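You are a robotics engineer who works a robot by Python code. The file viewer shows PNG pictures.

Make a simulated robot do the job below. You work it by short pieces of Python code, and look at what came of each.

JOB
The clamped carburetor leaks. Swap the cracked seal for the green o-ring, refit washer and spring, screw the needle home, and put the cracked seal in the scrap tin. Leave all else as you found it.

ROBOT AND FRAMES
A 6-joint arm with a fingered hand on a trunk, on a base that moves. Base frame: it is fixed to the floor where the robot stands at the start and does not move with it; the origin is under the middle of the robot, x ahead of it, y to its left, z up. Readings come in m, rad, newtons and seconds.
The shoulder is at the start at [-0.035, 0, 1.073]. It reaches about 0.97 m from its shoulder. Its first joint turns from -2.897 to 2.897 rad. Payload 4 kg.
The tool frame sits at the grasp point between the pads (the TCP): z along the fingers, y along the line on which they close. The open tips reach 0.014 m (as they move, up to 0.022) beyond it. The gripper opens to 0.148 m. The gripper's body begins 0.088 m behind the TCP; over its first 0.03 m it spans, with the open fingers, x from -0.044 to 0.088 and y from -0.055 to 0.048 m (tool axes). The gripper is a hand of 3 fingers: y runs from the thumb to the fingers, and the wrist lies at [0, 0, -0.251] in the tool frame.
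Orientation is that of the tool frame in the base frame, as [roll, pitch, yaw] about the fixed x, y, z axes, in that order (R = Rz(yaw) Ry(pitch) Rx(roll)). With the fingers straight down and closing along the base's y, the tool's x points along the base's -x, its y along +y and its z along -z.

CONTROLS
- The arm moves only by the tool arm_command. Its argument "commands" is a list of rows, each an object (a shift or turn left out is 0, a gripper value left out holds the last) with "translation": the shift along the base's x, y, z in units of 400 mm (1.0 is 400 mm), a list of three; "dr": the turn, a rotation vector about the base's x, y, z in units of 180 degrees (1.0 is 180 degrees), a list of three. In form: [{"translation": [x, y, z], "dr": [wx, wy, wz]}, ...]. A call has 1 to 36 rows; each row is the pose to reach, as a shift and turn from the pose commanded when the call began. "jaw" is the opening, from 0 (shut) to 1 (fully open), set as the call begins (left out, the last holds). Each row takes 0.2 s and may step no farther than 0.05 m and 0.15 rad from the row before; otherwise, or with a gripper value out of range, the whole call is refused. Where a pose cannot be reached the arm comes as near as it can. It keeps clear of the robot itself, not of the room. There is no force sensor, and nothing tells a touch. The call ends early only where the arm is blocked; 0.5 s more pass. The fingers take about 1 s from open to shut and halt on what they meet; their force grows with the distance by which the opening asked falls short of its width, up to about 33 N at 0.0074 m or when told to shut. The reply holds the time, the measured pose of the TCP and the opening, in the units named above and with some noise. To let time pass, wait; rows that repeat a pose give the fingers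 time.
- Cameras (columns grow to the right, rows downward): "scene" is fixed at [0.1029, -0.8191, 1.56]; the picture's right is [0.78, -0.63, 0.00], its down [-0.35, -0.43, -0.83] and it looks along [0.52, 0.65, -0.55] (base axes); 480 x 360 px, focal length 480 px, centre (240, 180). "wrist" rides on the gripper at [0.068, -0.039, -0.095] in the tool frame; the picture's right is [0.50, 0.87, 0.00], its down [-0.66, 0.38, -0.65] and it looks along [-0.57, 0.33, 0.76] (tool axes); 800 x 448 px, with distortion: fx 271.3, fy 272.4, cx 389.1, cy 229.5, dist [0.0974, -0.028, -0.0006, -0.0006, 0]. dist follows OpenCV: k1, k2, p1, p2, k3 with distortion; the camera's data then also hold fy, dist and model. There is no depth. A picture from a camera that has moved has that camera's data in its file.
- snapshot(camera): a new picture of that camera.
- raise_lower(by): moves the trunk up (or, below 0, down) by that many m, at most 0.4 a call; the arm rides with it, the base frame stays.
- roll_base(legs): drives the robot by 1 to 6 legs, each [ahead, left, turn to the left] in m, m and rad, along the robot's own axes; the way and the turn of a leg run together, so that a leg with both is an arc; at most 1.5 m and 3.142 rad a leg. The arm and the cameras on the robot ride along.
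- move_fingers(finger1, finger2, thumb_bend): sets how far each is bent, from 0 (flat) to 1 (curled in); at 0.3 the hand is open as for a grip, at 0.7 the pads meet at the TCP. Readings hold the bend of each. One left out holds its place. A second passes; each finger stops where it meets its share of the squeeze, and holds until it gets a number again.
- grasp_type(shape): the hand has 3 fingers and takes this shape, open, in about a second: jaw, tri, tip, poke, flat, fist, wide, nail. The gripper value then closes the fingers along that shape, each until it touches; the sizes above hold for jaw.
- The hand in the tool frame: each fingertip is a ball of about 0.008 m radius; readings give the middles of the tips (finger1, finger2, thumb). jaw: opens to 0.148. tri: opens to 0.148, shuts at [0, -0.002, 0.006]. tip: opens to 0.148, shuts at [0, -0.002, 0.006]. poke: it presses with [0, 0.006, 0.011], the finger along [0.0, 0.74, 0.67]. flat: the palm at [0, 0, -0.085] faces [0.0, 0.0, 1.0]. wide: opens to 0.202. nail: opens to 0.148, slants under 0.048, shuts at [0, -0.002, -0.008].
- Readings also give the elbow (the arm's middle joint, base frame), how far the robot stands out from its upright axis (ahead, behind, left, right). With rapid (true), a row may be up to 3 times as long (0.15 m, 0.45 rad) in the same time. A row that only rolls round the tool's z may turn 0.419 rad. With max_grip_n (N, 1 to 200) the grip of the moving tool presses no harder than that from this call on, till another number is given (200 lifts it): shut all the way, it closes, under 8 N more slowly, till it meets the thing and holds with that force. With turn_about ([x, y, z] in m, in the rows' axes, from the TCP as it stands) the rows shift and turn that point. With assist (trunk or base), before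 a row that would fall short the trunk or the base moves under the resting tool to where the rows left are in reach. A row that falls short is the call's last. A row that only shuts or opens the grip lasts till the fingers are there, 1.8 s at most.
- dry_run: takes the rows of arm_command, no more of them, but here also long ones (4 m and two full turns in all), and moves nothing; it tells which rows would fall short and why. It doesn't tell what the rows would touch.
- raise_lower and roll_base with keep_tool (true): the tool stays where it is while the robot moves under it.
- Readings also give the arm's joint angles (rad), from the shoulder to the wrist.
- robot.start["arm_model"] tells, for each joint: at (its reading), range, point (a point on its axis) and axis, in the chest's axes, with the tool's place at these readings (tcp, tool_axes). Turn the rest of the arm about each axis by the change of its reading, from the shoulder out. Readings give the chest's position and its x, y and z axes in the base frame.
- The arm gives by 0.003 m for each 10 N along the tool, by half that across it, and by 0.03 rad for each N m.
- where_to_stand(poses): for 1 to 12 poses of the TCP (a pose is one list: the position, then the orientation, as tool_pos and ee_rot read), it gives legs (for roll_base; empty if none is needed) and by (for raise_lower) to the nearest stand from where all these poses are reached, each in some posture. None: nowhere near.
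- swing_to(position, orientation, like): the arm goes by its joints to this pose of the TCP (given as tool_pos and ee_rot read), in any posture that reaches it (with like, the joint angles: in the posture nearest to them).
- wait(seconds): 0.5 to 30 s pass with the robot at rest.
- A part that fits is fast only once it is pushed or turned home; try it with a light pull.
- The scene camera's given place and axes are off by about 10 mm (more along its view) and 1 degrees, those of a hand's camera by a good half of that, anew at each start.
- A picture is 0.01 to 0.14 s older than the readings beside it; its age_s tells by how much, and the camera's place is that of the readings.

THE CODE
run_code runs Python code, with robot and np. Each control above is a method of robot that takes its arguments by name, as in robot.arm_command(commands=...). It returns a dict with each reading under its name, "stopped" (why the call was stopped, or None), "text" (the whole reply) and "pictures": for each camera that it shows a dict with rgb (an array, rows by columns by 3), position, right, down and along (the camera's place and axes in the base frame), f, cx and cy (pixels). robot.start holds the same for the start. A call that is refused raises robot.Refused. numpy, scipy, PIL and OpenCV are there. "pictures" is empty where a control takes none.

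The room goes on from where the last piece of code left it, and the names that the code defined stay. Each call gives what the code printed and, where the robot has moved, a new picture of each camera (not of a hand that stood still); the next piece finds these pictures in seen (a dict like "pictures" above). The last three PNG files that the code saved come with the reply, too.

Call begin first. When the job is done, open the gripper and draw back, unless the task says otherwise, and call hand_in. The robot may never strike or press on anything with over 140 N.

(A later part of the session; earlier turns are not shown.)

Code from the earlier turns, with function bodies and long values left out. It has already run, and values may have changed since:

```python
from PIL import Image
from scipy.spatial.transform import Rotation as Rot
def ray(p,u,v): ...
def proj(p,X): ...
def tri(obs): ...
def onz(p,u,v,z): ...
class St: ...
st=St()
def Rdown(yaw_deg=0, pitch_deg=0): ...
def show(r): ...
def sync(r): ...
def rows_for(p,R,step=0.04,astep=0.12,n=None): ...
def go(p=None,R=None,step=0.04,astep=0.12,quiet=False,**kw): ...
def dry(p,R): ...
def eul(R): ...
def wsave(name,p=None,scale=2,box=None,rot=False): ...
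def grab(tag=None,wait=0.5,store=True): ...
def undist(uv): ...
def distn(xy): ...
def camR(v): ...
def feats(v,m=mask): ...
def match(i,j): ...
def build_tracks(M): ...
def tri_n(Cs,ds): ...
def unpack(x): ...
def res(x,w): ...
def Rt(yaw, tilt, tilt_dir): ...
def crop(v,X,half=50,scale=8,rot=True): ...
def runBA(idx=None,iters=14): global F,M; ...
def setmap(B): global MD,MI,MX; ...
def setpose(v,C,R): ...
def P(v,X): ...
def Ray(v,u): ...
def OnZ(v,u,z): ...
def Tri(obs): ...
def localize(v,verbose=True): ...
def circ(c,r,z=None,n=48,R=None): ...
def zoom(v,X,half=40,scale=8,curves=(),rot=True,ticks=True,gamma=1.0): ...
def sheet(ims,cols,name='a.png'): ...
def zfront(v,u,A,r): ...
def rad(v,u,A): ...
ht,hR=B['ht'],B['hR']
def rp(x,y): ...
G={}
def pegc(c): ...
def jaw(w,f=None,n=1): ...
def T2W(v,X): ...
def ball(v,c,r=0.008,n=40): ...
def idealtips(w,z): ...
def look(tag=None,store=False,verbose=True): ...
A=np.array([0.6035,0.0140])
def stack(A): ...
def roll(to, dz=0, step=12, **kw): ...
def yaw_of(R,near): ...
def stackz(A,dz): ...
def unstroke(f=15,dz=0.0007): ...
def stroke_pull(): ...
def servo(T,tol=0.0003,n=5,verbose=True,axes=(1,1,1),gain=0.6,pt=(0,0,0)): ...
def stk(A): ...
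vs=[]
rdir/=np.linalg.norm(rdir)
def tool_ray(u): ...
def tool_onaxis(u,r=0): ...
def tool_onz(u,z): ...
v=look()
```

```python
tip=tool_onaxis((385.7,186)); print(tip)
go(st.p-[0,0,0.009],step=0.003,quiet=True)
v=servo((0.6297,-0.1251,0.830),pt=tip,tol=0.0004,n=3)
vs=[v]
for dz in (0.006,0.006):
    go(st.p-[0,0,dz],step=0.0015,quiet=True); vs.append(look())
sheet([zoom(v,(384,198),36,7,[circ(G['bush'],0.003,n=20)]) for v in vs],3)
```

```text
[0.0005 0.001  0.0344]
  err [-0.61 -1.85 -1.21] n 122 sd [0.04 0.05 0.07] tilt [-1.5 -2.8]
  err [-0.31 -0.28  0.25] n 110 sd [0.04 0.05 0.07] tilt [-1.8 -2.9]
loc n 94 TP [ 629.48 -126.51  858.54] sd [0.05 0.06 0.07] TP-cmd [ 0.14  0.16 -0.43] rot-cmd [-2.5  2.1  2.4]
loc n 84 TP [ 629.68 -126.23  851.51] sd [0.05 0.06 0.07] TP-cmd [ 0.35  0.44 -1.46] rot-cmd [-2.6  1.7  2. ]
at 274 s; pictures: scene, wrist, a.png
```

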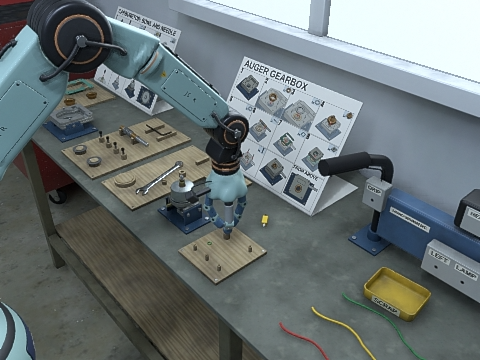

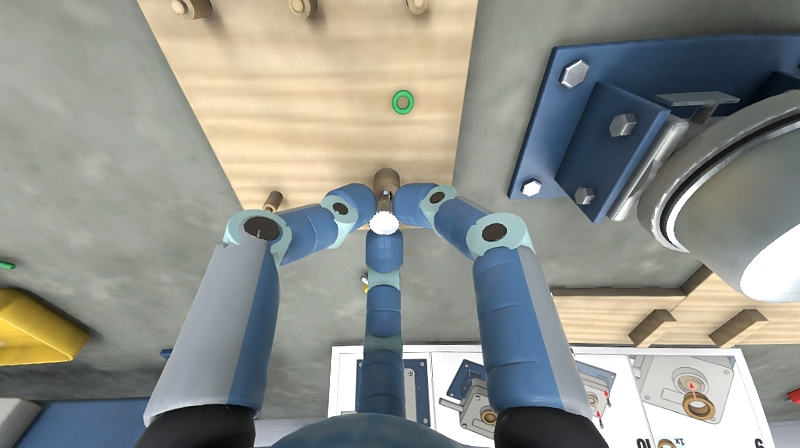

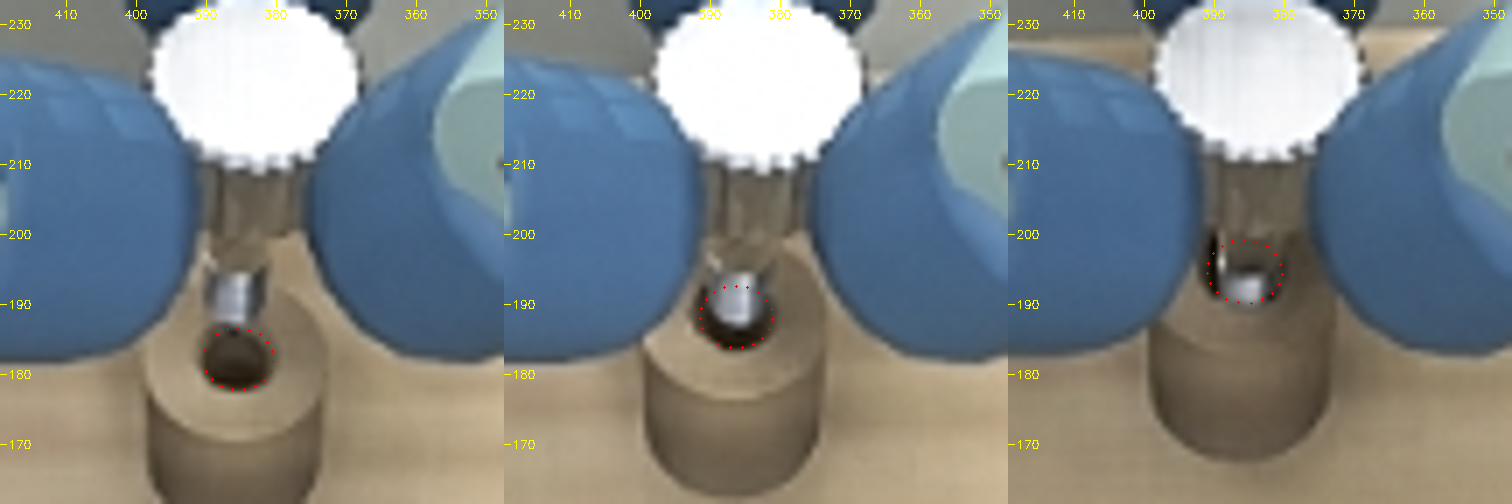

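```python
go(st.p+[0,0.0005,-0.005],step=0.001,quiet=True); va=look()
jaw(0.022); jaw(0.036); vb=look()
go(st.p+[0,0,0.03],step=0.006,quiet=True); vc=look()
Bx=G['bush']
sheet([zoom(v,[*Bx[:2],0.835],36,7,[circ(Bx,0.008,0.8435),circ(Bx,0.008,0.8345)]) for v in (va,vb,vc)],3)
```

```text
loc n 86 TP [ 629.49 -125.88  847.23] sd [0.04 0.06 0.07] TP-cmd [ 0.16  0.29 -0.75] rot-cmd [-2.8  1.9  2.1]
loc n 78 TP [ 629.54 -126.03  847.31] sd [0.05 0.06 0.08] TP-cmd [ 0.2   0.14 -0.66] rot-cmd [-2.5  1.8  2.1]
loc n 122 TP [ 629.47 -125.45  876.42] sd [0.05 0.05 0.07] TP-cmd [ 0.14  0.72 -1.55] rot-cmd [-3.   1.5  2. ]
at 281 s; pictures: scene, wrist, a.png
```

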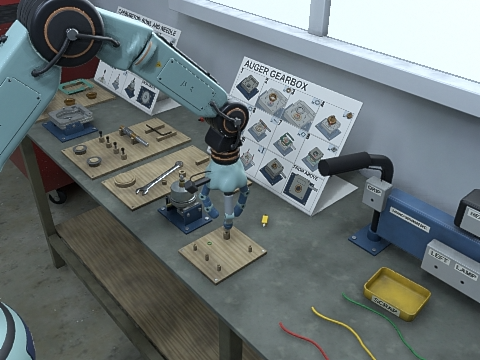

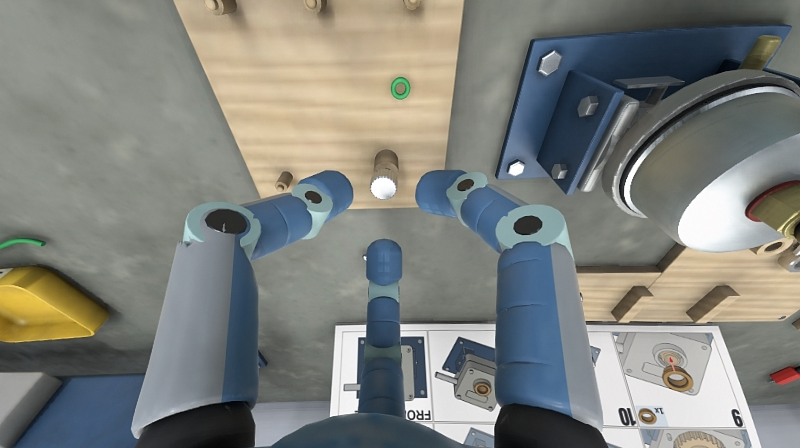

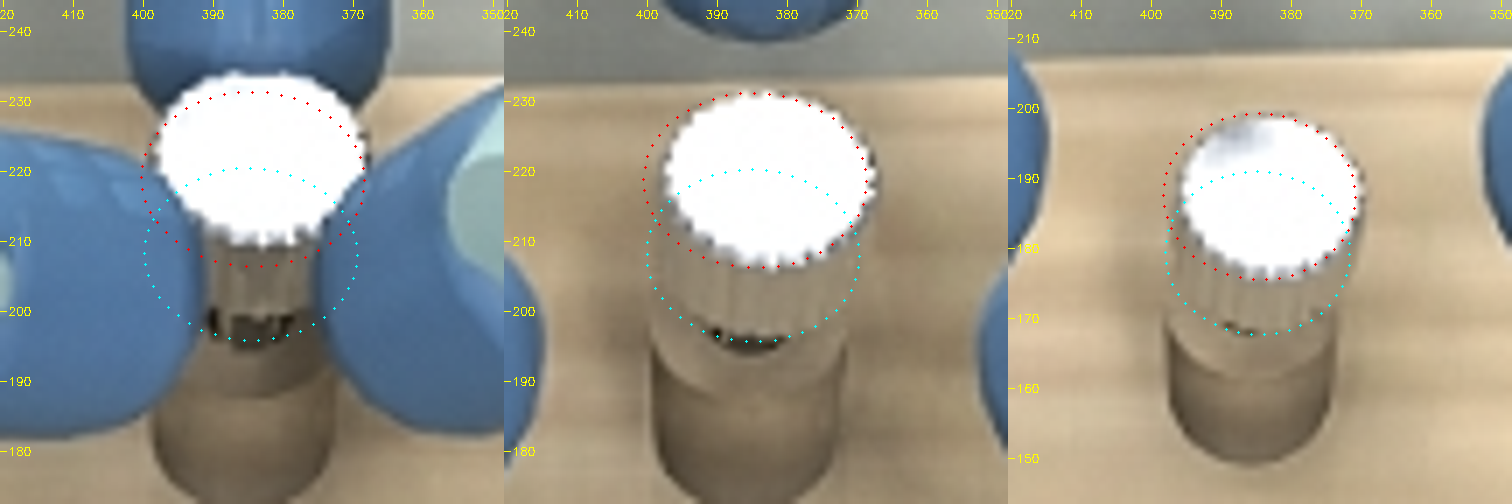

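```python
def sideviews(z=0.0,which=(0,1)):
    out=[]
    go((0.604,0.0,1.0),Rdown(-30),quiet=True); st.yaw=-30
    robot.grasp_type(shape='wide')
    if 0 in which:
        go((0.61,0.014,0.97),Rt(-30,28,0),quiet=True)
        go((0.635,0.014,0.915+z),Rt(-30,28,0),step=0.02,quiet=True); out.append(look())
        go((0.61,0.014,0.98),Rt(-30,28,0),step=0.03,quiet=True)
    if 1 in which:
        go((0.604,0.012,0.99),Rdown(-120),quiet=True)
        go((0.604,0.005,0.98),Rt(-120,40,-90),quiet=True)
        go((0.604,-0.026,0.918+z),Rt(-120,40,-90),step=0.02,quiet=True); out.append(look())
        go((0.604,0.005,0.99),Rt(-120,40,-90),step=0.03,quiet=True)
        go((0.604,0.012,0.99),Rdown(-120),quiet=True)
    go((0.604,0.012,0.99),Rdown(-30),quiet=True)
    return out
go((0.625,-0.125,1.0),quiet=True)
s1,s2=sideviews()
def stk2(A): return [circ(A,0.006,0.9092),circ(A,0.0043,0.924),circ(A,0.0088,0.894)]
sheet([zoom(v,[*A,0.910],45,8,stk2(A)) for v in (s1,s2)],2)
```

```text
loc n 190 TP [635.98  14.86 913.37] sd [0.09 0.12 0.15] TP-cmd [ 0.98  0.86 -1.63] rot-cmd [1.9 0.9 3.9]
loc n 28 TP [603.53 -24.91 918.03] sd [0.33 0.27 0.29] TP-cmd [-0.47  1.09  0.03] rot-cmd [-1.7 -2.9  3.2]
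at 301 s; pictures: scene, wrist, a.png
```

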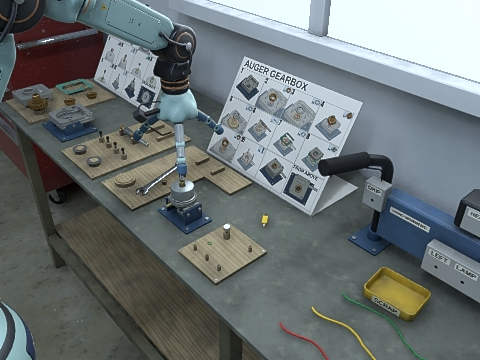

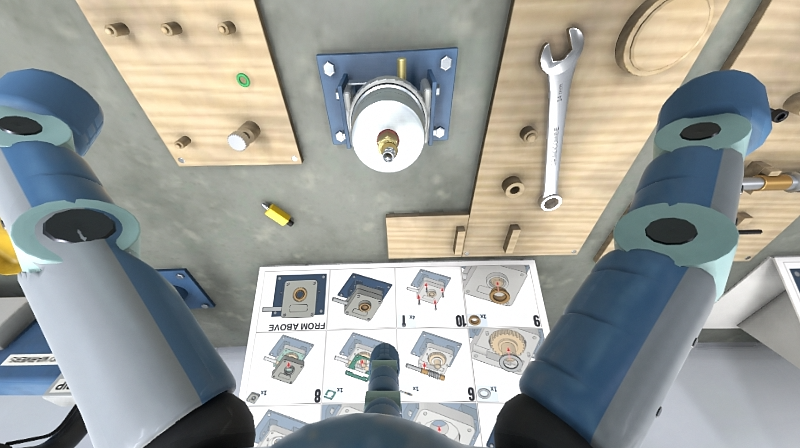

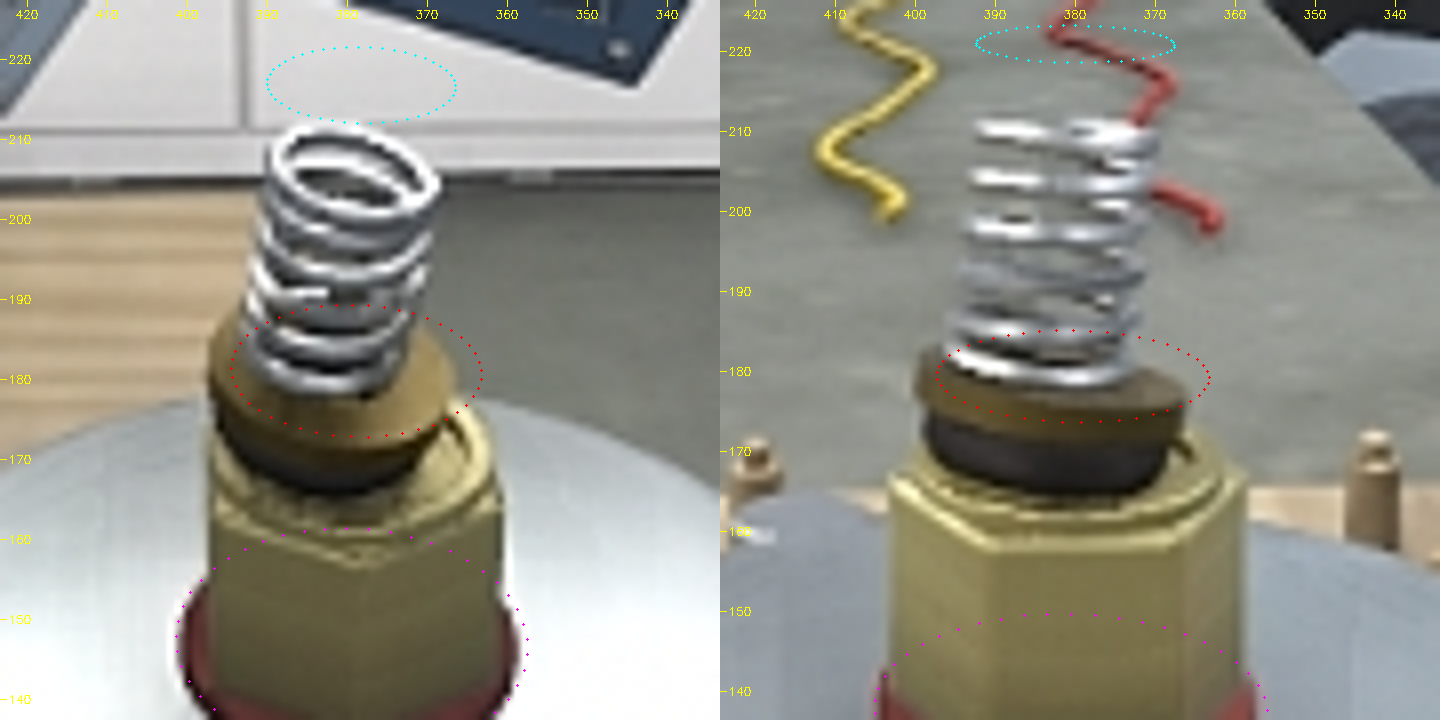

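```python
Stop,e=Tri([(s1,np.array([379.3,205.7])),(s2,np.array([381.0,210]))]); print('spring top',Stop,e)
Sbot,e=Tri([(s1,np.array([383,183.])),(s2,np.array([384.5,181.]))]); print('spring bot',Sbot,e)
go((0.60,-0.18,0.99),Rdown(-30),quiet=True)
robot.grasp_type(shape='nail'); jaw(0.021,f=5)
go((0.60,-0.18,0.83),step=0.03,quiet=True)
for z in (0.816,0.814,0.813,0.812,0.811,0.810,0.809,0.808):
    go((0.60,-0.18,z),step=0.004,quiet=True); v=look(verbose=False)
    print(z,np.round(v['TP']*1e3,2),v['n'],v['w'],v['tips'][:,2])
    if v['TP'][2]-z>0.001: break
Image.fromarray(zoom(v,(383,225),60,7,[ball(v,T2W(v,t)) for t in idealtips(0.021,-0.008)])).save('a.png')
```

```text
spring top [0.6036 0.0142 0.9198] [1.  1.1]
spring bot [0.6047 0.0154 0.9096] [1.3 1.5]
0.816 [ 600.74 -179.75  815.38] 50 0.0205 [-0.008  -0.0078 -0.008 ]
0.814 [ 600.67 -179.68  813.48] 46 0.0205 [-0.008  -0.0078 -0.008 ]
0.813 [ 600.71 -179.73  812.47] 52 0.0205 [-0.008  -0.0078 -0.008 ]
0.812 [ 600.61 -179.78  811.41] 46 0.0205 [-0.008  -0.0078 -0.008 ]
0.811 [ 600.85 -179.77  810.18] 47 0.0205 [-0.008  -0.0078 -0.008 ]
0.81 [ 600.74 -179.91  808.66] 41 0.0205 [-0.008  -0.0078 -0.008 ]
0.809 [ 600.71 -179.77  808.49] 57 0.0207 [-0.008  -0.0078 -0.008 ]
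0.808 [ 600.78 -179.92  808.28] 38 0.0211 [-0.008  -0.0078 -0.008 ]
at 316 s; pictures: scene, wrist, a.png
```

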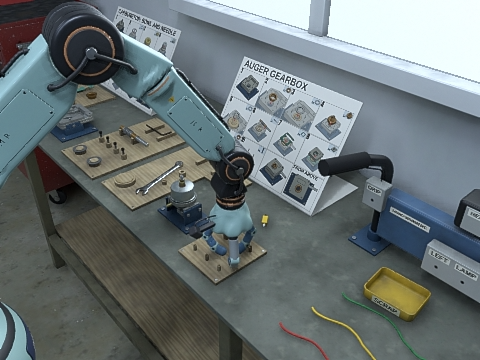

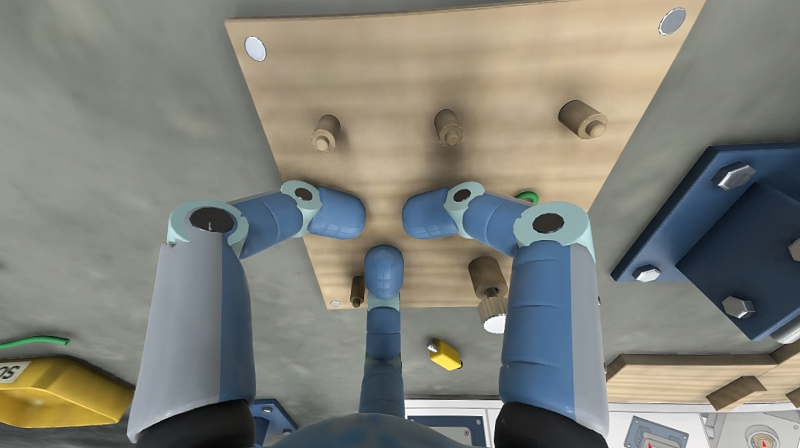

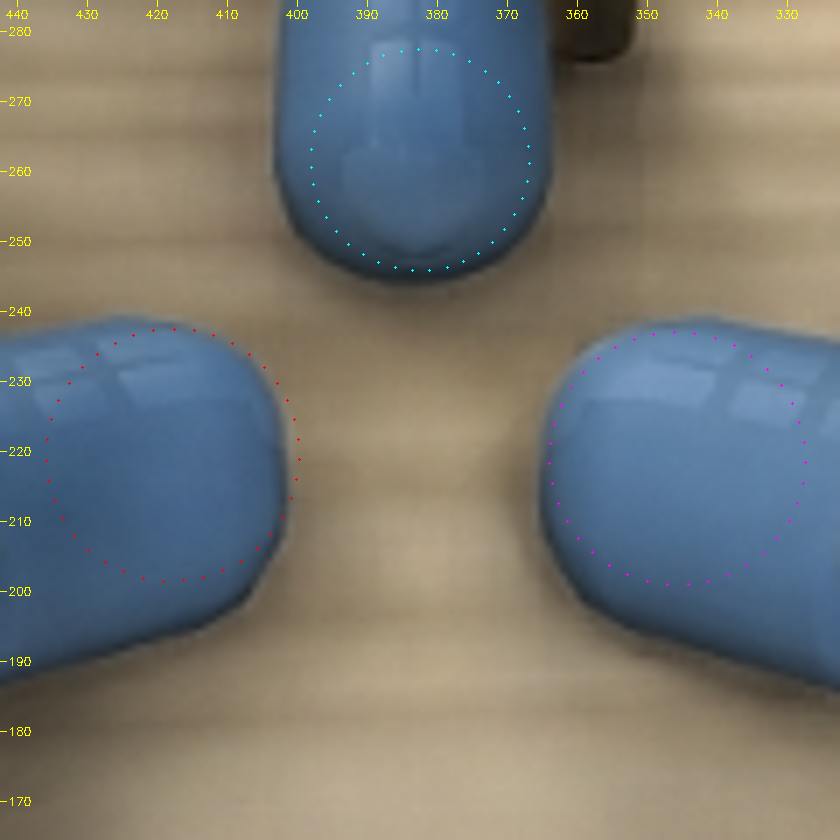

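```python
go((0.60,-0.18,0.86),step=0.01,quiet=True)
go((0.6422,-0.1948,0.86),quiet=True)
go((0.6422,-0.1948,0.832),step=0.01,quiet=True)
ims=[]
for z in (0.8225,0.8215,0.8195,0.8155):
    jaw(0.018)
    go((st.p[0],st.p[1],z+0.0007),step=0.004,quiet=True)
    v=servo((0.6428,-0.1946,z),tol=0.0005,n=1,verbose=False)
    jaw(0.0,f=3); v=look(verbose=False)
    print(z,np.round(v['TP']*1e3,2),v['n'],v['w'],np.round(np.linalg.norm(v['tips'][:,:2],axis=1)*1e3,1),v['tips'][:,2])
    ims.append(zoom(v,(383,228),30,8,[circ(G['p4'],0.002,0.826,n=12),circ(G['p4'],0.0038,0.823,n=20)]))
jaw(0.018)
go(st.p+[0,0,0.04],step=0.008,quiet=True)
sheet(ims,2)
```

```text
0.8225 [ 642.98 -194.21  822.96] 51 0.0001 [6.7 8.6 8.1] [-0.0081 -0.0071 -0.0091]
0.8215 [ 642.22 -195.11  821.58] 44 0.0 [8.  9.9 7.6] [-0.0083 -0.0069 -0.007 ]
0.8195 [ 642.56 -194.11  819.83] 48 0.0031 [ 8.6 10.   9.2] [-0.0089 -0.008  -0.0067]
0.8155 [ 642.51 -194.56  815.76] 42 0.005 [ 9.  10.8 10. ] [-0.0078 -0.008  -0.0091]
at 338 s; pictures: scene, wrist, a.png
```

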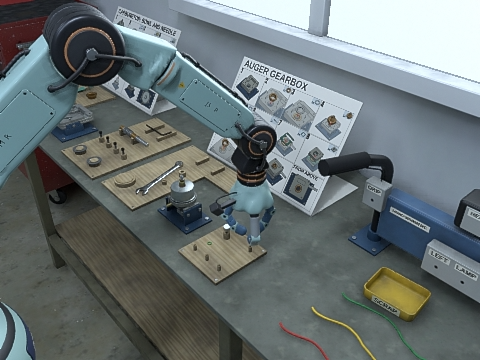

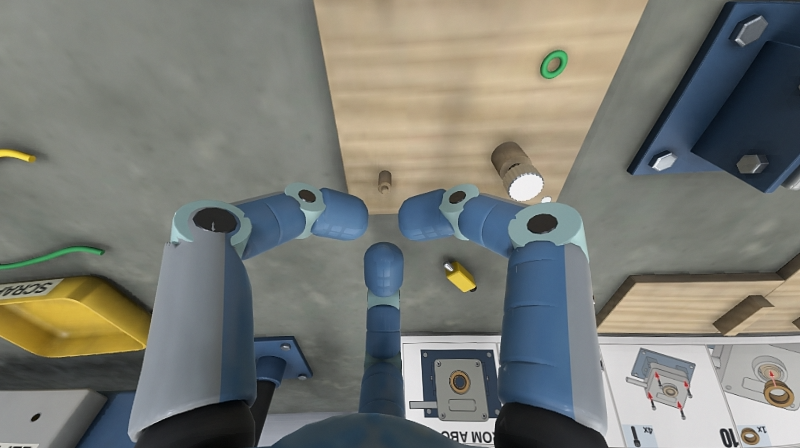

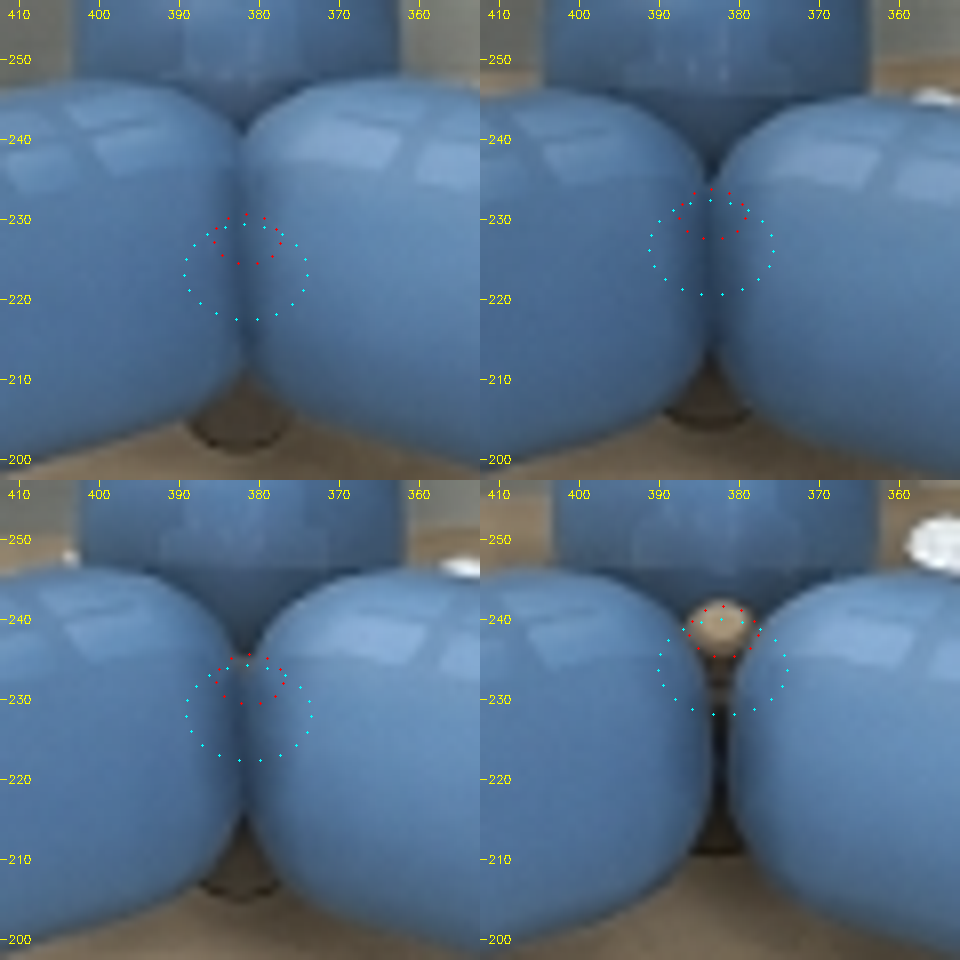

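```python
go((0.635,-0.18,0.96),step=0.03,quiet=True)
jaw(0.020)
go((0.604,0.0143,0.96),step=0.03,quiet=True)
go((0.604,0.0143,0.93),step=0.01,quiet=True); v0=look()
go((0.604,0.0143,0.914),step=0.004,quiet=True)
v1=servo((0.6040,0.0147,0.9113),n=4)
def spr(): return [circ(Stop,0.0043,n=20),circ(Sbot,0.0043,n=20),circ(Sbot,0.006,n=20)]
sheet([zoom(v,[*A,0.912],40,8,spr()) for v in (v0,v1)],2)
```

```text
loc n 264 TP [603.81  14.31 929.26] sd [0.05 0.07 0.05] TP-cmd [-0.19  0.01 -0.74] rot-cmd [ 0.6 -1.6 -3.6]
  err [-0.58  0.04 -1.63] n 223 sd [0.05 0.06 0.05] tilt [1.7 0.5]
  err [-0.54  0.03 -0.65] n 222 sd [0.05 0.07 0.05] tilt [1.6 0.2]
  err [-0.53  0.03 -0.62] n 241 sd [0.05 0.06 0.05] tilt [2.  0.4]
  err [0.11 0.91 0.35] n 231 sd [0.05 0.06 0.05] tilt [2.  0.7]
  err [ 0.23 -0.51  0.36] n 231 sd [0.05 0.06 0.05] tilt [1.6 0.5]
at 348 s; pictures: scene, wrist, a.png
```

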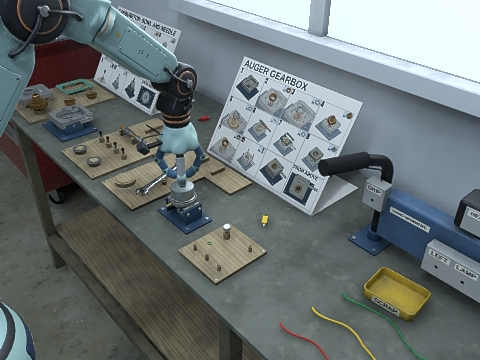

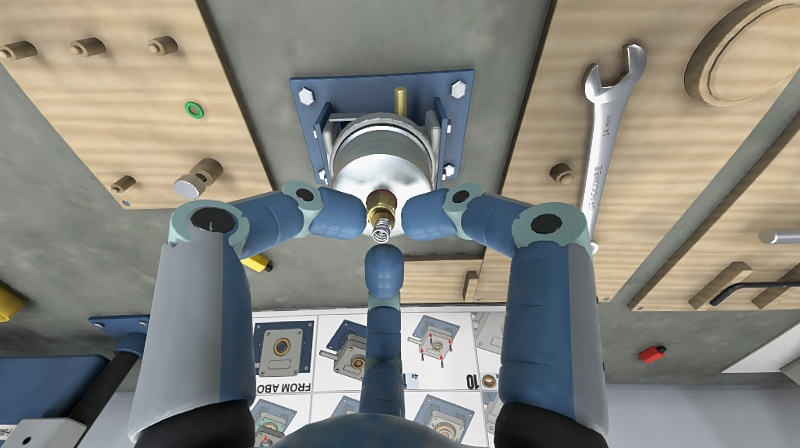

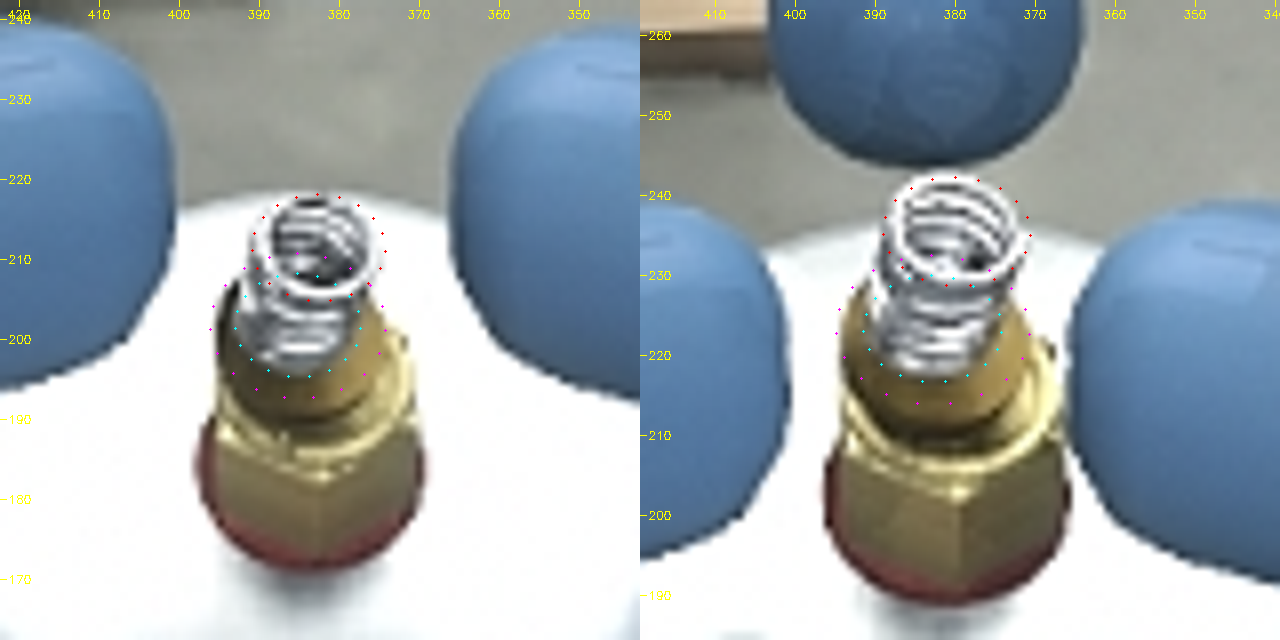

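```python
v1=servo((0.6040,0.0147,0.9114),n=6,tol=0.0004,gain=0.4)
jaw(0.0,f=3); v2=look(); print(v2['w'],v2['tips'])
go(st.p+[0,0,0.004],step=0.001,quiet=True); v3=look()
go(st.p+[0,0,0.016],step=0.003,quiet=True); v4=look(); print(v4['w'],v4['tips'])
sheet([zoom(v,(383,215),36,7,[]) for v in (v2,v3,v4)],3)
```

```text
err [ 0.23 -0.54  0.41] n 235 sd [0.05 0.06 0.05] tilt [1.5 0.6]
  err [ 0.22 -0.57  0.46] n 217 sd [0.05 0.06 0.05] tilt [1.7 0.6]
  err [ 0.24 -0.48  0.42] n 235 sd [0.05 0.06 0.05] tilt [1.6 0.7]
  err [ 0.13  0.33 -0.12] n 219 sd [0.05 0.07 0.05] tilt [1.7 0.5]
loc n 218 TP [603.82  14.29 911.57] sd [0.05 0.06 0.05] TP-cmd [ 0.47  0.03 -1.02] rot-cmd [ 0.6 -1.3 -3.6]
0.0056 [[ 0.0098  0.0052 -0.0079]
 [-0.0105  0.0064 -0.008 ]
 [-0.0001 -0.0095 -0.0074]]
loc n 238 TP [603.82  14.21 915.81] sd [0.05 0.06 0.05] TP-cmd [ 0.47 -0.05 -0.77] rot-cmd [ 0.6 -1.8 -3.4]
loc n 262 TP [603.6   14.14 931.83] sd [0.05 0.07 0.05] TP-cmd [ 0.25 -0.13 -0.75] rot-cmd [ 0.6 -1.9 -3.5]
0.0064 [[ 0.0098  0.0052 -0.0079]
 [-0.0098  0.005  -0.0086]
 [-0.0005 -0.0106 -0.0078]]
at 357 s; pictures: scene, wrist, a.png
```

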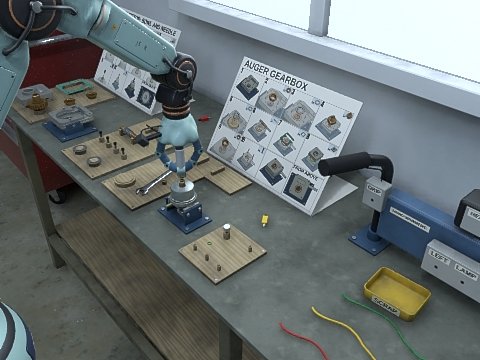

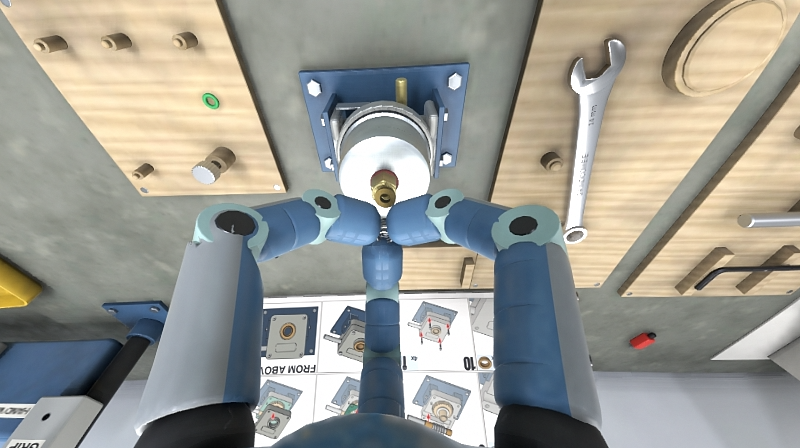

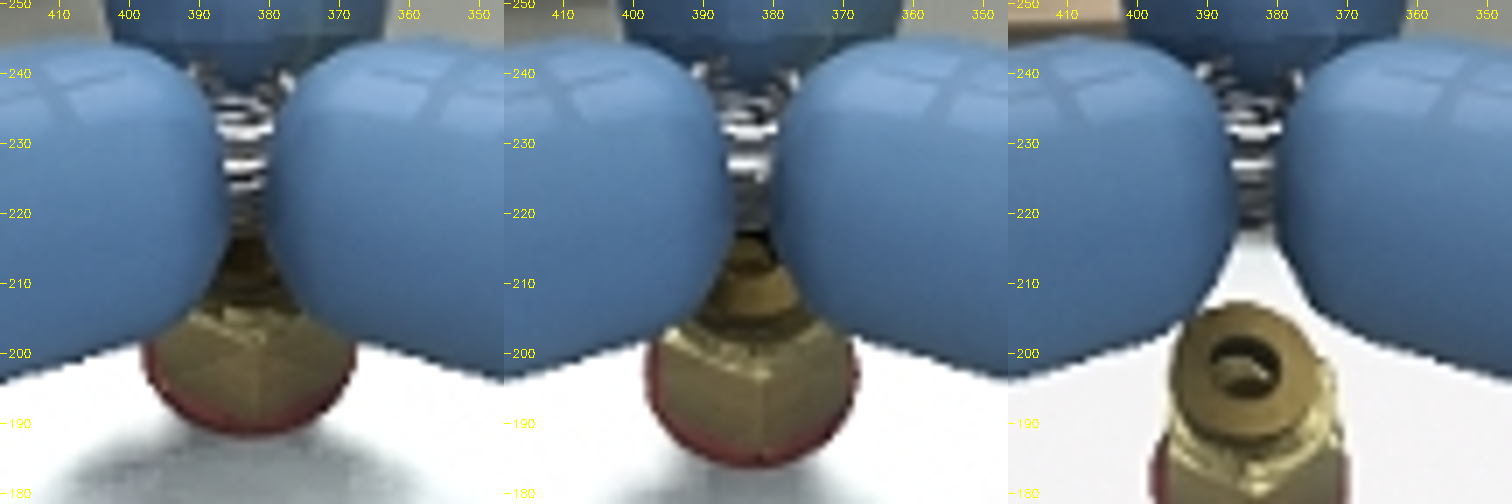

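```python
print(tool_onaxis((383.3,216.7),0.0042))
go(st.p+[0,0,0.02],step=0.008,quiet=True)
SP=np.array([0.595,-0.197])
go((*SP,0.95),Rdown(5),step=0.02,quiet=True); st.yaw=5
go((*SP,0.82),step=0.015,quiet=True); v0=look()
go((*SP,0.8125),step=0.002,quiet=True); v1=look()
sheet([zoom(v,(383,222),36,7,[]) for v in (v0,v1)],2)
```

```text
[ 0.0038 -0.0017  0.0003]
loc n 23 TP [ 595.75 -197.28  819.23] sd [0.09 0.09 0.1 ] TP-cmd [ 0.75 -0.28 -0.77] rot-cmd [-3.8  2.9 -5.4]
loc n 28 TP [ 595.65 -197.42  812.28] sd [0.09 0.09 0.1 ] TP-cmd [ 0.65 -0.42 -0.22] rot-cmd [-3.1  3.2 -5.2]
at 365 s; pictures: scene, wrist, a.png
```

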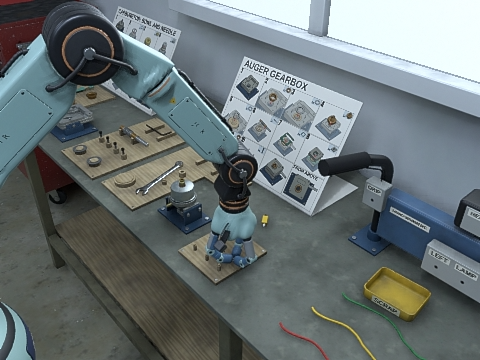

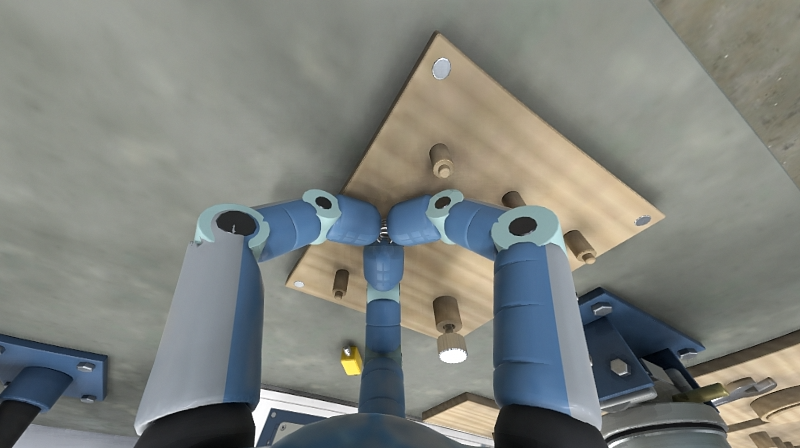

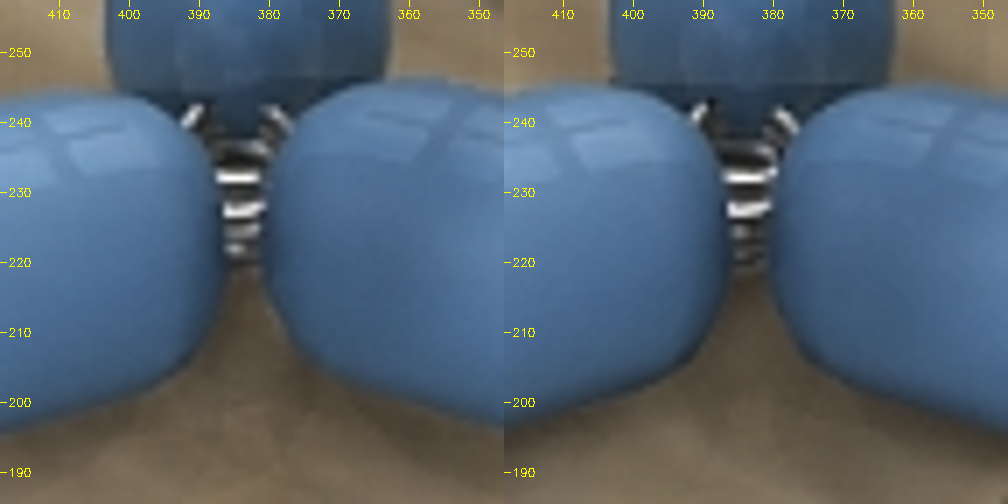

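```python
go((*SP,0.8097),step=0.001,quiet=True); v1=look()
jaw(0.010); v2=look(); print(v2['w'])
jaw(0.020); v3=look()
go(st.p+[0,0,0.02],step=0.003,quiet=True); v4=look()
c=np.array([*v1['TP'][:2],0.8088])
sheet([zoom(v,c+[0,0,0.005],30,8,[circ(c,0.0042,n=20),circ(c,0.0042,0.8195,n=20)]) for v in (v1,v2,v3,v4)],2)
```

```text
loc n 20 TP [ 596.12 -196.82  809.98] sd [0.08 0.09 0.09] TP-cmd [1.12 0.18 0.28] rot-cmd [-3.3  3.3 -6. ]
loc n 20 TP [ 596.08 -196.75  809.27] sd [0.09 0.09 0.11] TP-cmd [ 1.08  0.25 -0.43] rot-cmd [-2.5  3.3 -5.6]
0.01
loc n 25 TP [ 596.07 -196.7   809.33] sd [0.09 0.09 0.1 ] TP-cmd [ 1.07  0.3  -0.37] rot-cmd [-2.5  3.  -6.2]
loc n 28 TP [ 596.08 -196.84  828.68] sd [0.08 0.08 0.1 ] TP-cmd [ 1.08  0.16 -1.02] rot-cmd [-2.4  2.7 -4.6]
at 371 s; pictures: scene, wrist, a.png
```

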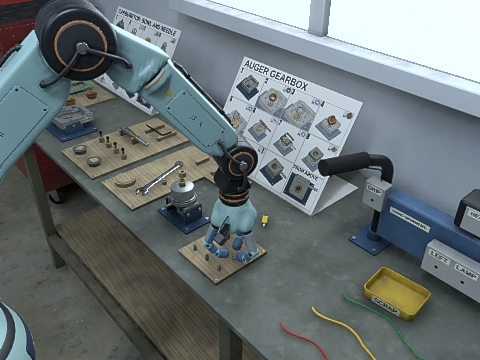

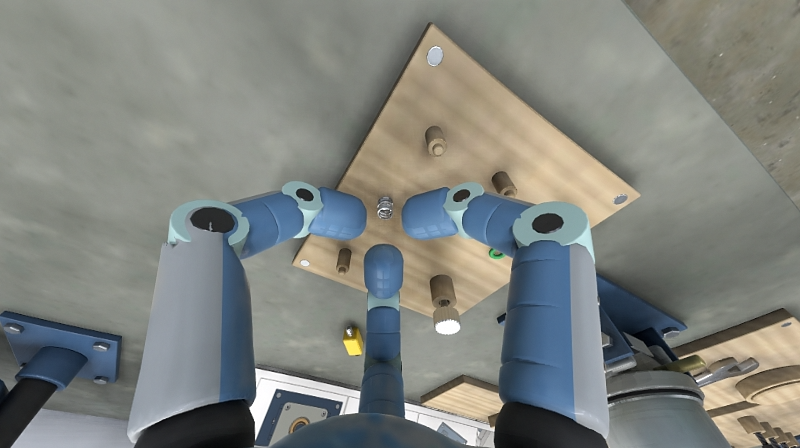

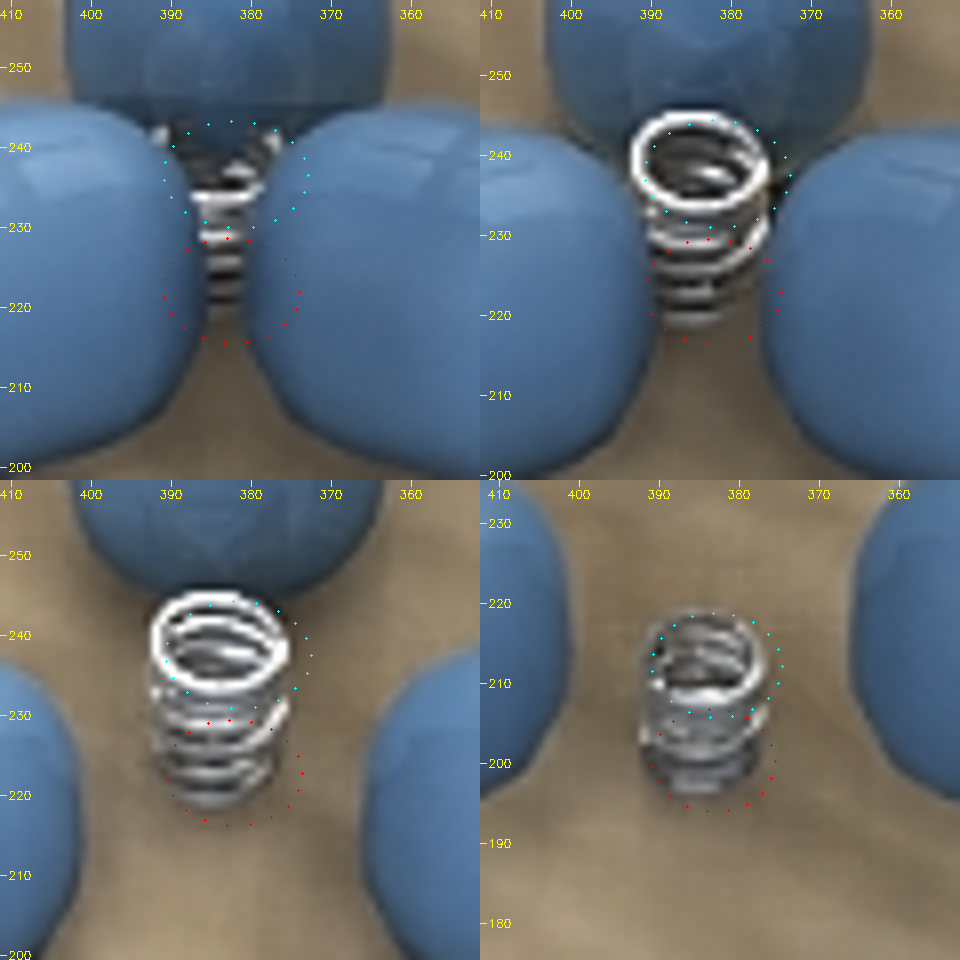

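```python
SPtop=OnZ(v3,np.array([384.3,239.3]),0.8197); SPtop2=OnZ(v4,np.array([384.2,213.6]),0.8197); print(SPtop,SPtop2)
go(st.p+[0,0,0.03],step=0.01,quiet=True)
go((0.598,-0.17,0.96),Rdown(-30),step=0.03,quiet=True); st.yaw=-30
jaw(0.028)
go((0.604,0.015,0.96),step=0.03,quiet=True)
go((0.604,0.015,0.918),step=0.01,quiet=True); wa=look()
roll(-120); wb=look()
roll(60); wc=look()
roll(-30)
nW=np.array([-0.107,-0.117,0.987]); nW/=np.linalg.norm(nW)
def Rn(n): 
    a=np.cross([0,0,1],n); return Rot.from_rotvec(a/max(np.linalg.norm(a),1e-9)*np.arccos(np.clip(n[2],-1,1)))
def washer(c,n,t=0.002): return [circ(c,0.0059,R=Rn(n),n=30),circ(c,0.0027,R=Rn(n),n=16),circ(c-n*t,0.0059,R=Rn(n),n=30)]
Wc=np.array([0.6046,0.0153,0.9092])
sheet([zoom(v,Wc,25,10,washer(Wc,nW)) for v in (wa,wb,wc,s1,s2)],3)
```

```text
[ 0.5961 -0.1954  0.8197] [ 0.5962 -0.1959  0.8197]
loc n 238 TP [604.47  15.36 917.41] sd [0.05 0.07 0.05] TP-cmd [ 0.47  0.36 -0.59] rot-cmd [-1.6  1.2  4.3]
loc n 89 TP [604.28  15.62 917.19] sd [0.14 0.11 0.16] TP-cmd [ 0.28  0.62 -0.81] rot-cmd [-5.8 -1.5 -0.3]
loc n 141 TP [604.6   15.65 917.53] sd [0.09 0.07 0.14] TP-cmd [ 0.6   0.65 -0.47] rot-cmd [-1.2  3.3 -0.6]
at 386 s; pictures: scene, wrist, a.png
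```

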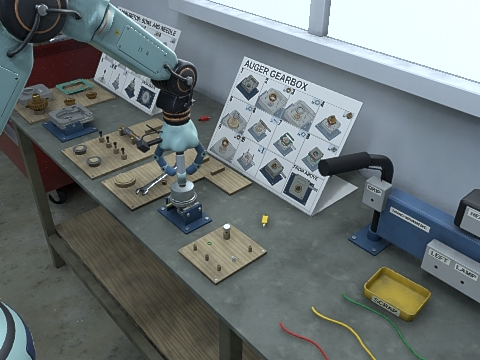

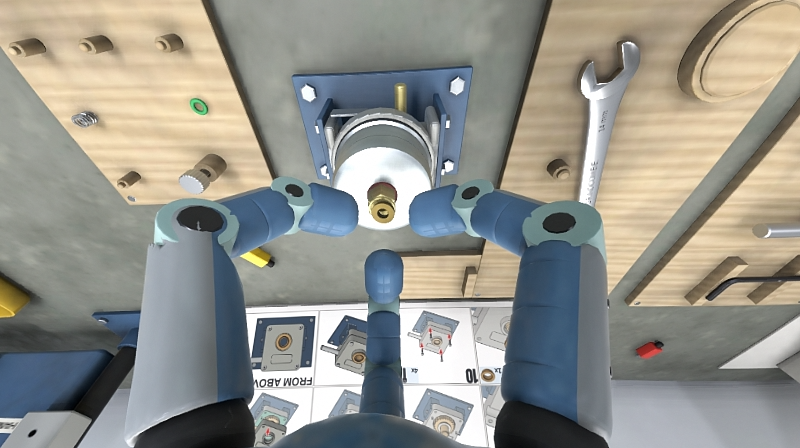

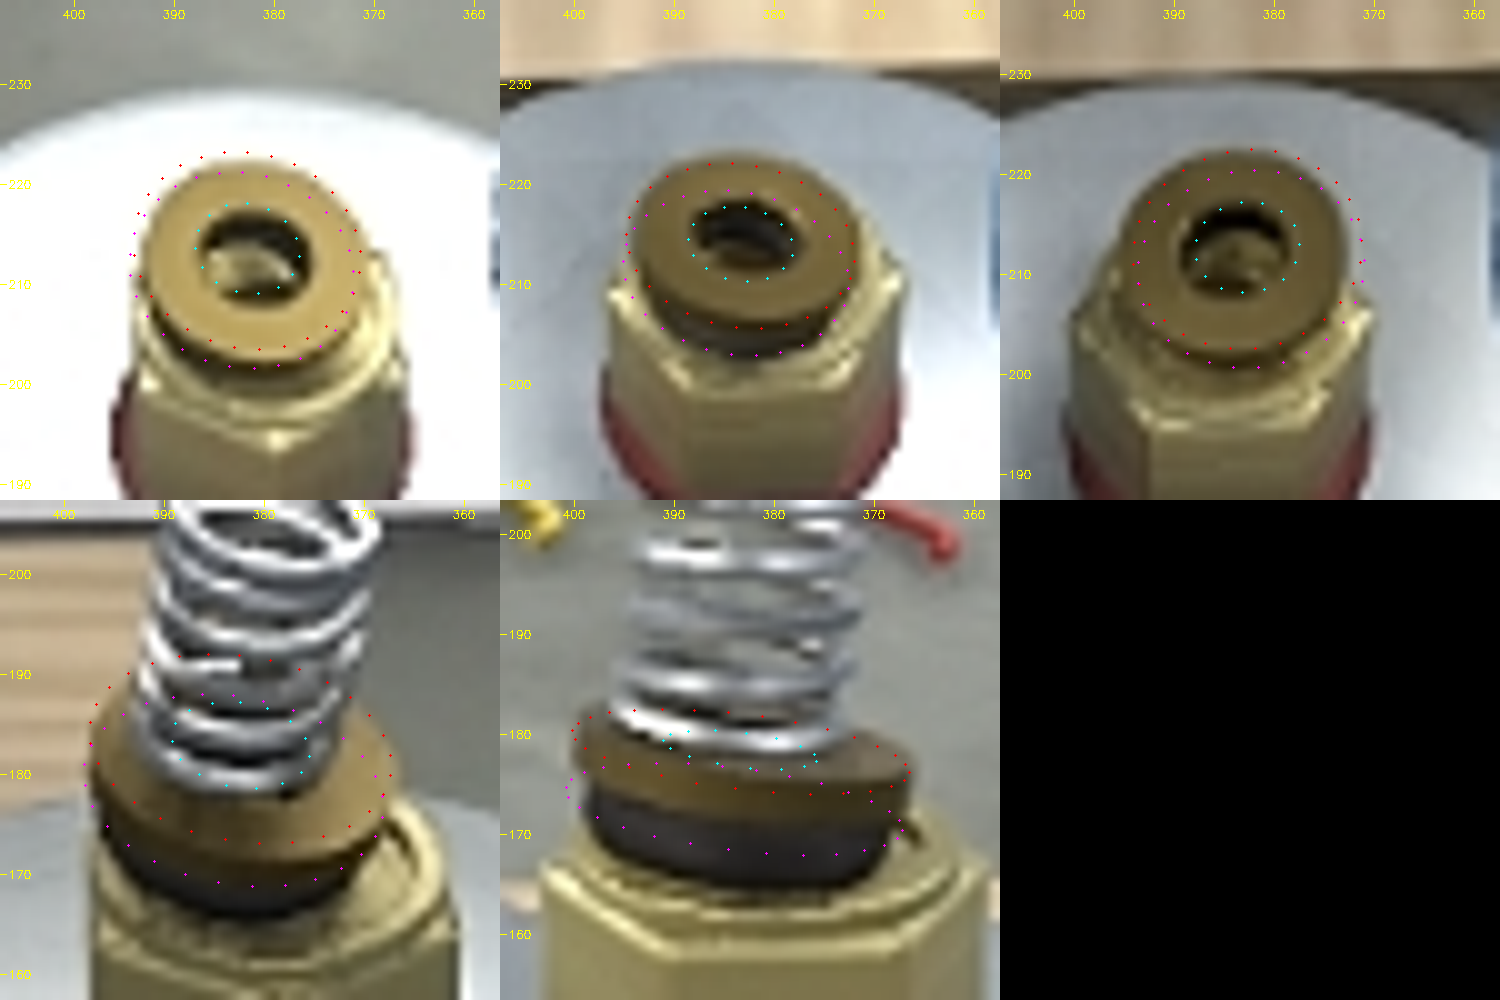

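```python
Wc,e=Tri([(wa,np.array([381.8,212.5])),(wb,np.array([382.8,214.7])),(wc,np.array([384.2,212.3])),(s2,np.array([383.0,179.3]))]); print(Wc,e)
tgt=Wc-nW*0.0016; print(tgt)
jaw(0.020)
Rw=Rn(nW)*Rdown(-30)
go(tgt+nW*0.008+[-0.0003,0,0.0007],Rw,step=0.004,quiet=True); v0=look()
go(st.p-nW*0.0068,step=0.002,quiet=True)
v1=servo(tgt,n=7,tol=0.00035,gain=0.4)
sheet([zoom(v,Wc,30,9,washer(Wc,nW,0.0015)) for v in (v0,v1)],2)
```

```text
[0.6041 0.0149 0.9092] [0.4 0.3 0.5 0.9]
[0.6043 0.0151 0.9076]
loc n 227 TP [604.24  14.77 914.98] sd [0.05 0.07 0.07] TP-cmd [ 1.09  0.64 -1.23] rot-cmd [-0.2  3.7 -1.2]
  err [-0.65 -0.44 -0.88] n 217 sd [0.05 0.07 0.06] tilt [103.8 117.1]
  err [ 0.04  0.42 -0.95] n 226 sd [0.05 0.07 0.06] tilt [103.5 117. ]
  err [ 0.02  0.37 -0.88] n 226 sd [0.05 0.07 0.06] tilt [103.7 117.2]
  err [ 0.8  -0.23  0.09] n 216 sd [0.05 0.07 0.06] tilt [103.7 117.4]
  err [0.01 0.41 0.09] n 224 sd [0.05 0.07 0.06] tilt [103.7 117.3]
  err [0.02 0.41 0.24] n 214 sd [0.05 0.07 0.06] tilt [104.2 117.5]
  err [0.05 0.39 0.15] n 210 sd [0.05 0.07 0.06] tilt [104.  117.5]
  err [ 0.16 -0.47  0.09] n 204 sd [0.05 0.07 0.06] tilt [103.9 117.4]
at 396 s; pictures: scene, wrist, a.png
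```

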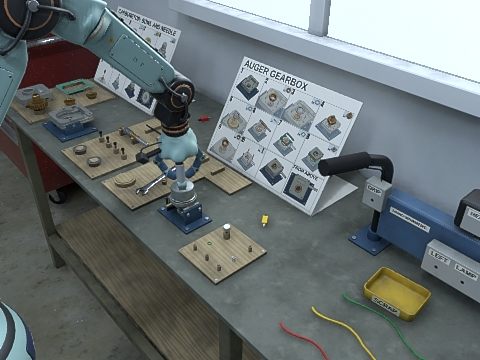

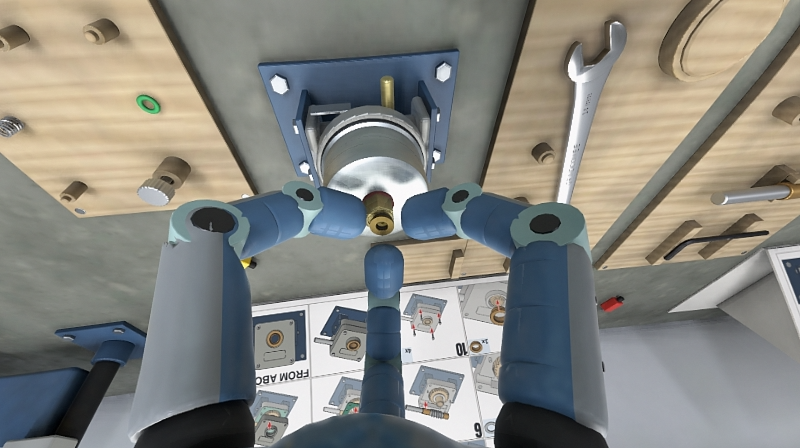

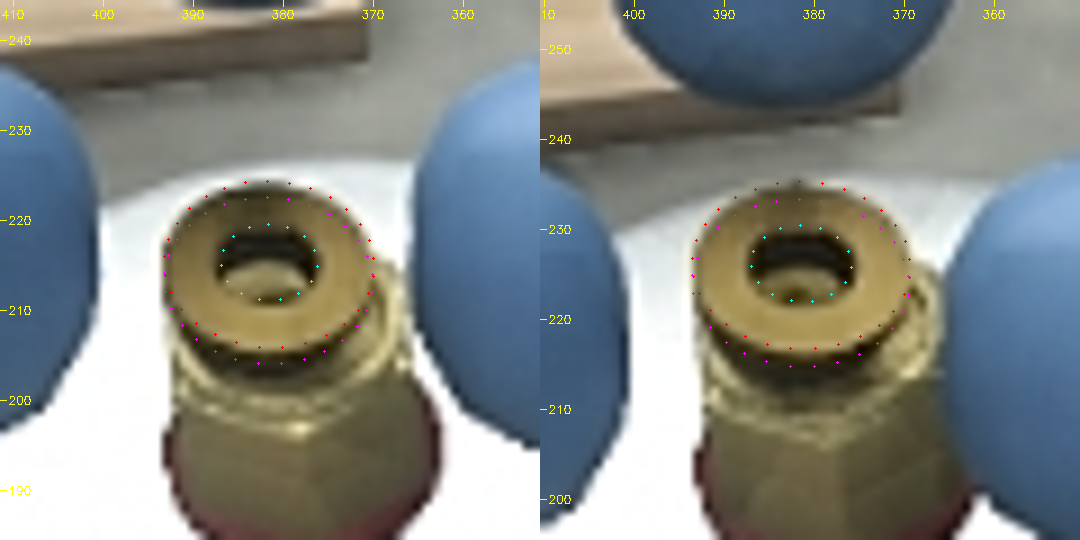

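```python
jaw(0.0,f=4); v2=look(); print(v2['w'],v2['tips'])
go(st.p+nW*0.004,step=0.001,quiet=True); v3=look()
go(st.p+[0,0,0.016],step=0.003,quiet=True); v4=look(); print(v4['w'],v4['tips'])
sheet([zoom(v,(383,215),36,7,[],gamma=0.75) for v in (v2,v3,v4)],3)
```

```text
loc n 219 TP [604.12  15.57 907.67] sd [0.05 0.07 0.06] TP-cmd [ 0.13  0.11 -0.97] rot-cmd [ 0.2  3.8 -1.1]
0.0047 [[ 0.0094  0.0041 -0.0065]
 [-0.0096  0.0048 -0.0085]
 [-0.0002 -0.0118 -0.0081]]
loc n 218 TP [603.91  15.65 911.42] sd [0.05 0.07 0.06] TP-cmd [ 0.35  0.67 -1.16] rot-cmd [-0.1  3.8 -1.1]
loc n 269 TP [604.    15.69 927.97] sd [0.05 0.07 0.06] TP-cmd [ 0.43  0.71 -0.62] rot-cmd [-0.   3.6 -1.1]
0.0047 [[ 0.0094  0.0041 -0.0065]
 [-0.0095  0.0059 -0.0083]
 [-0.0002 -0.0118 -0.0081]]
at 402 s; pictures: scene, wrist, a.png
```

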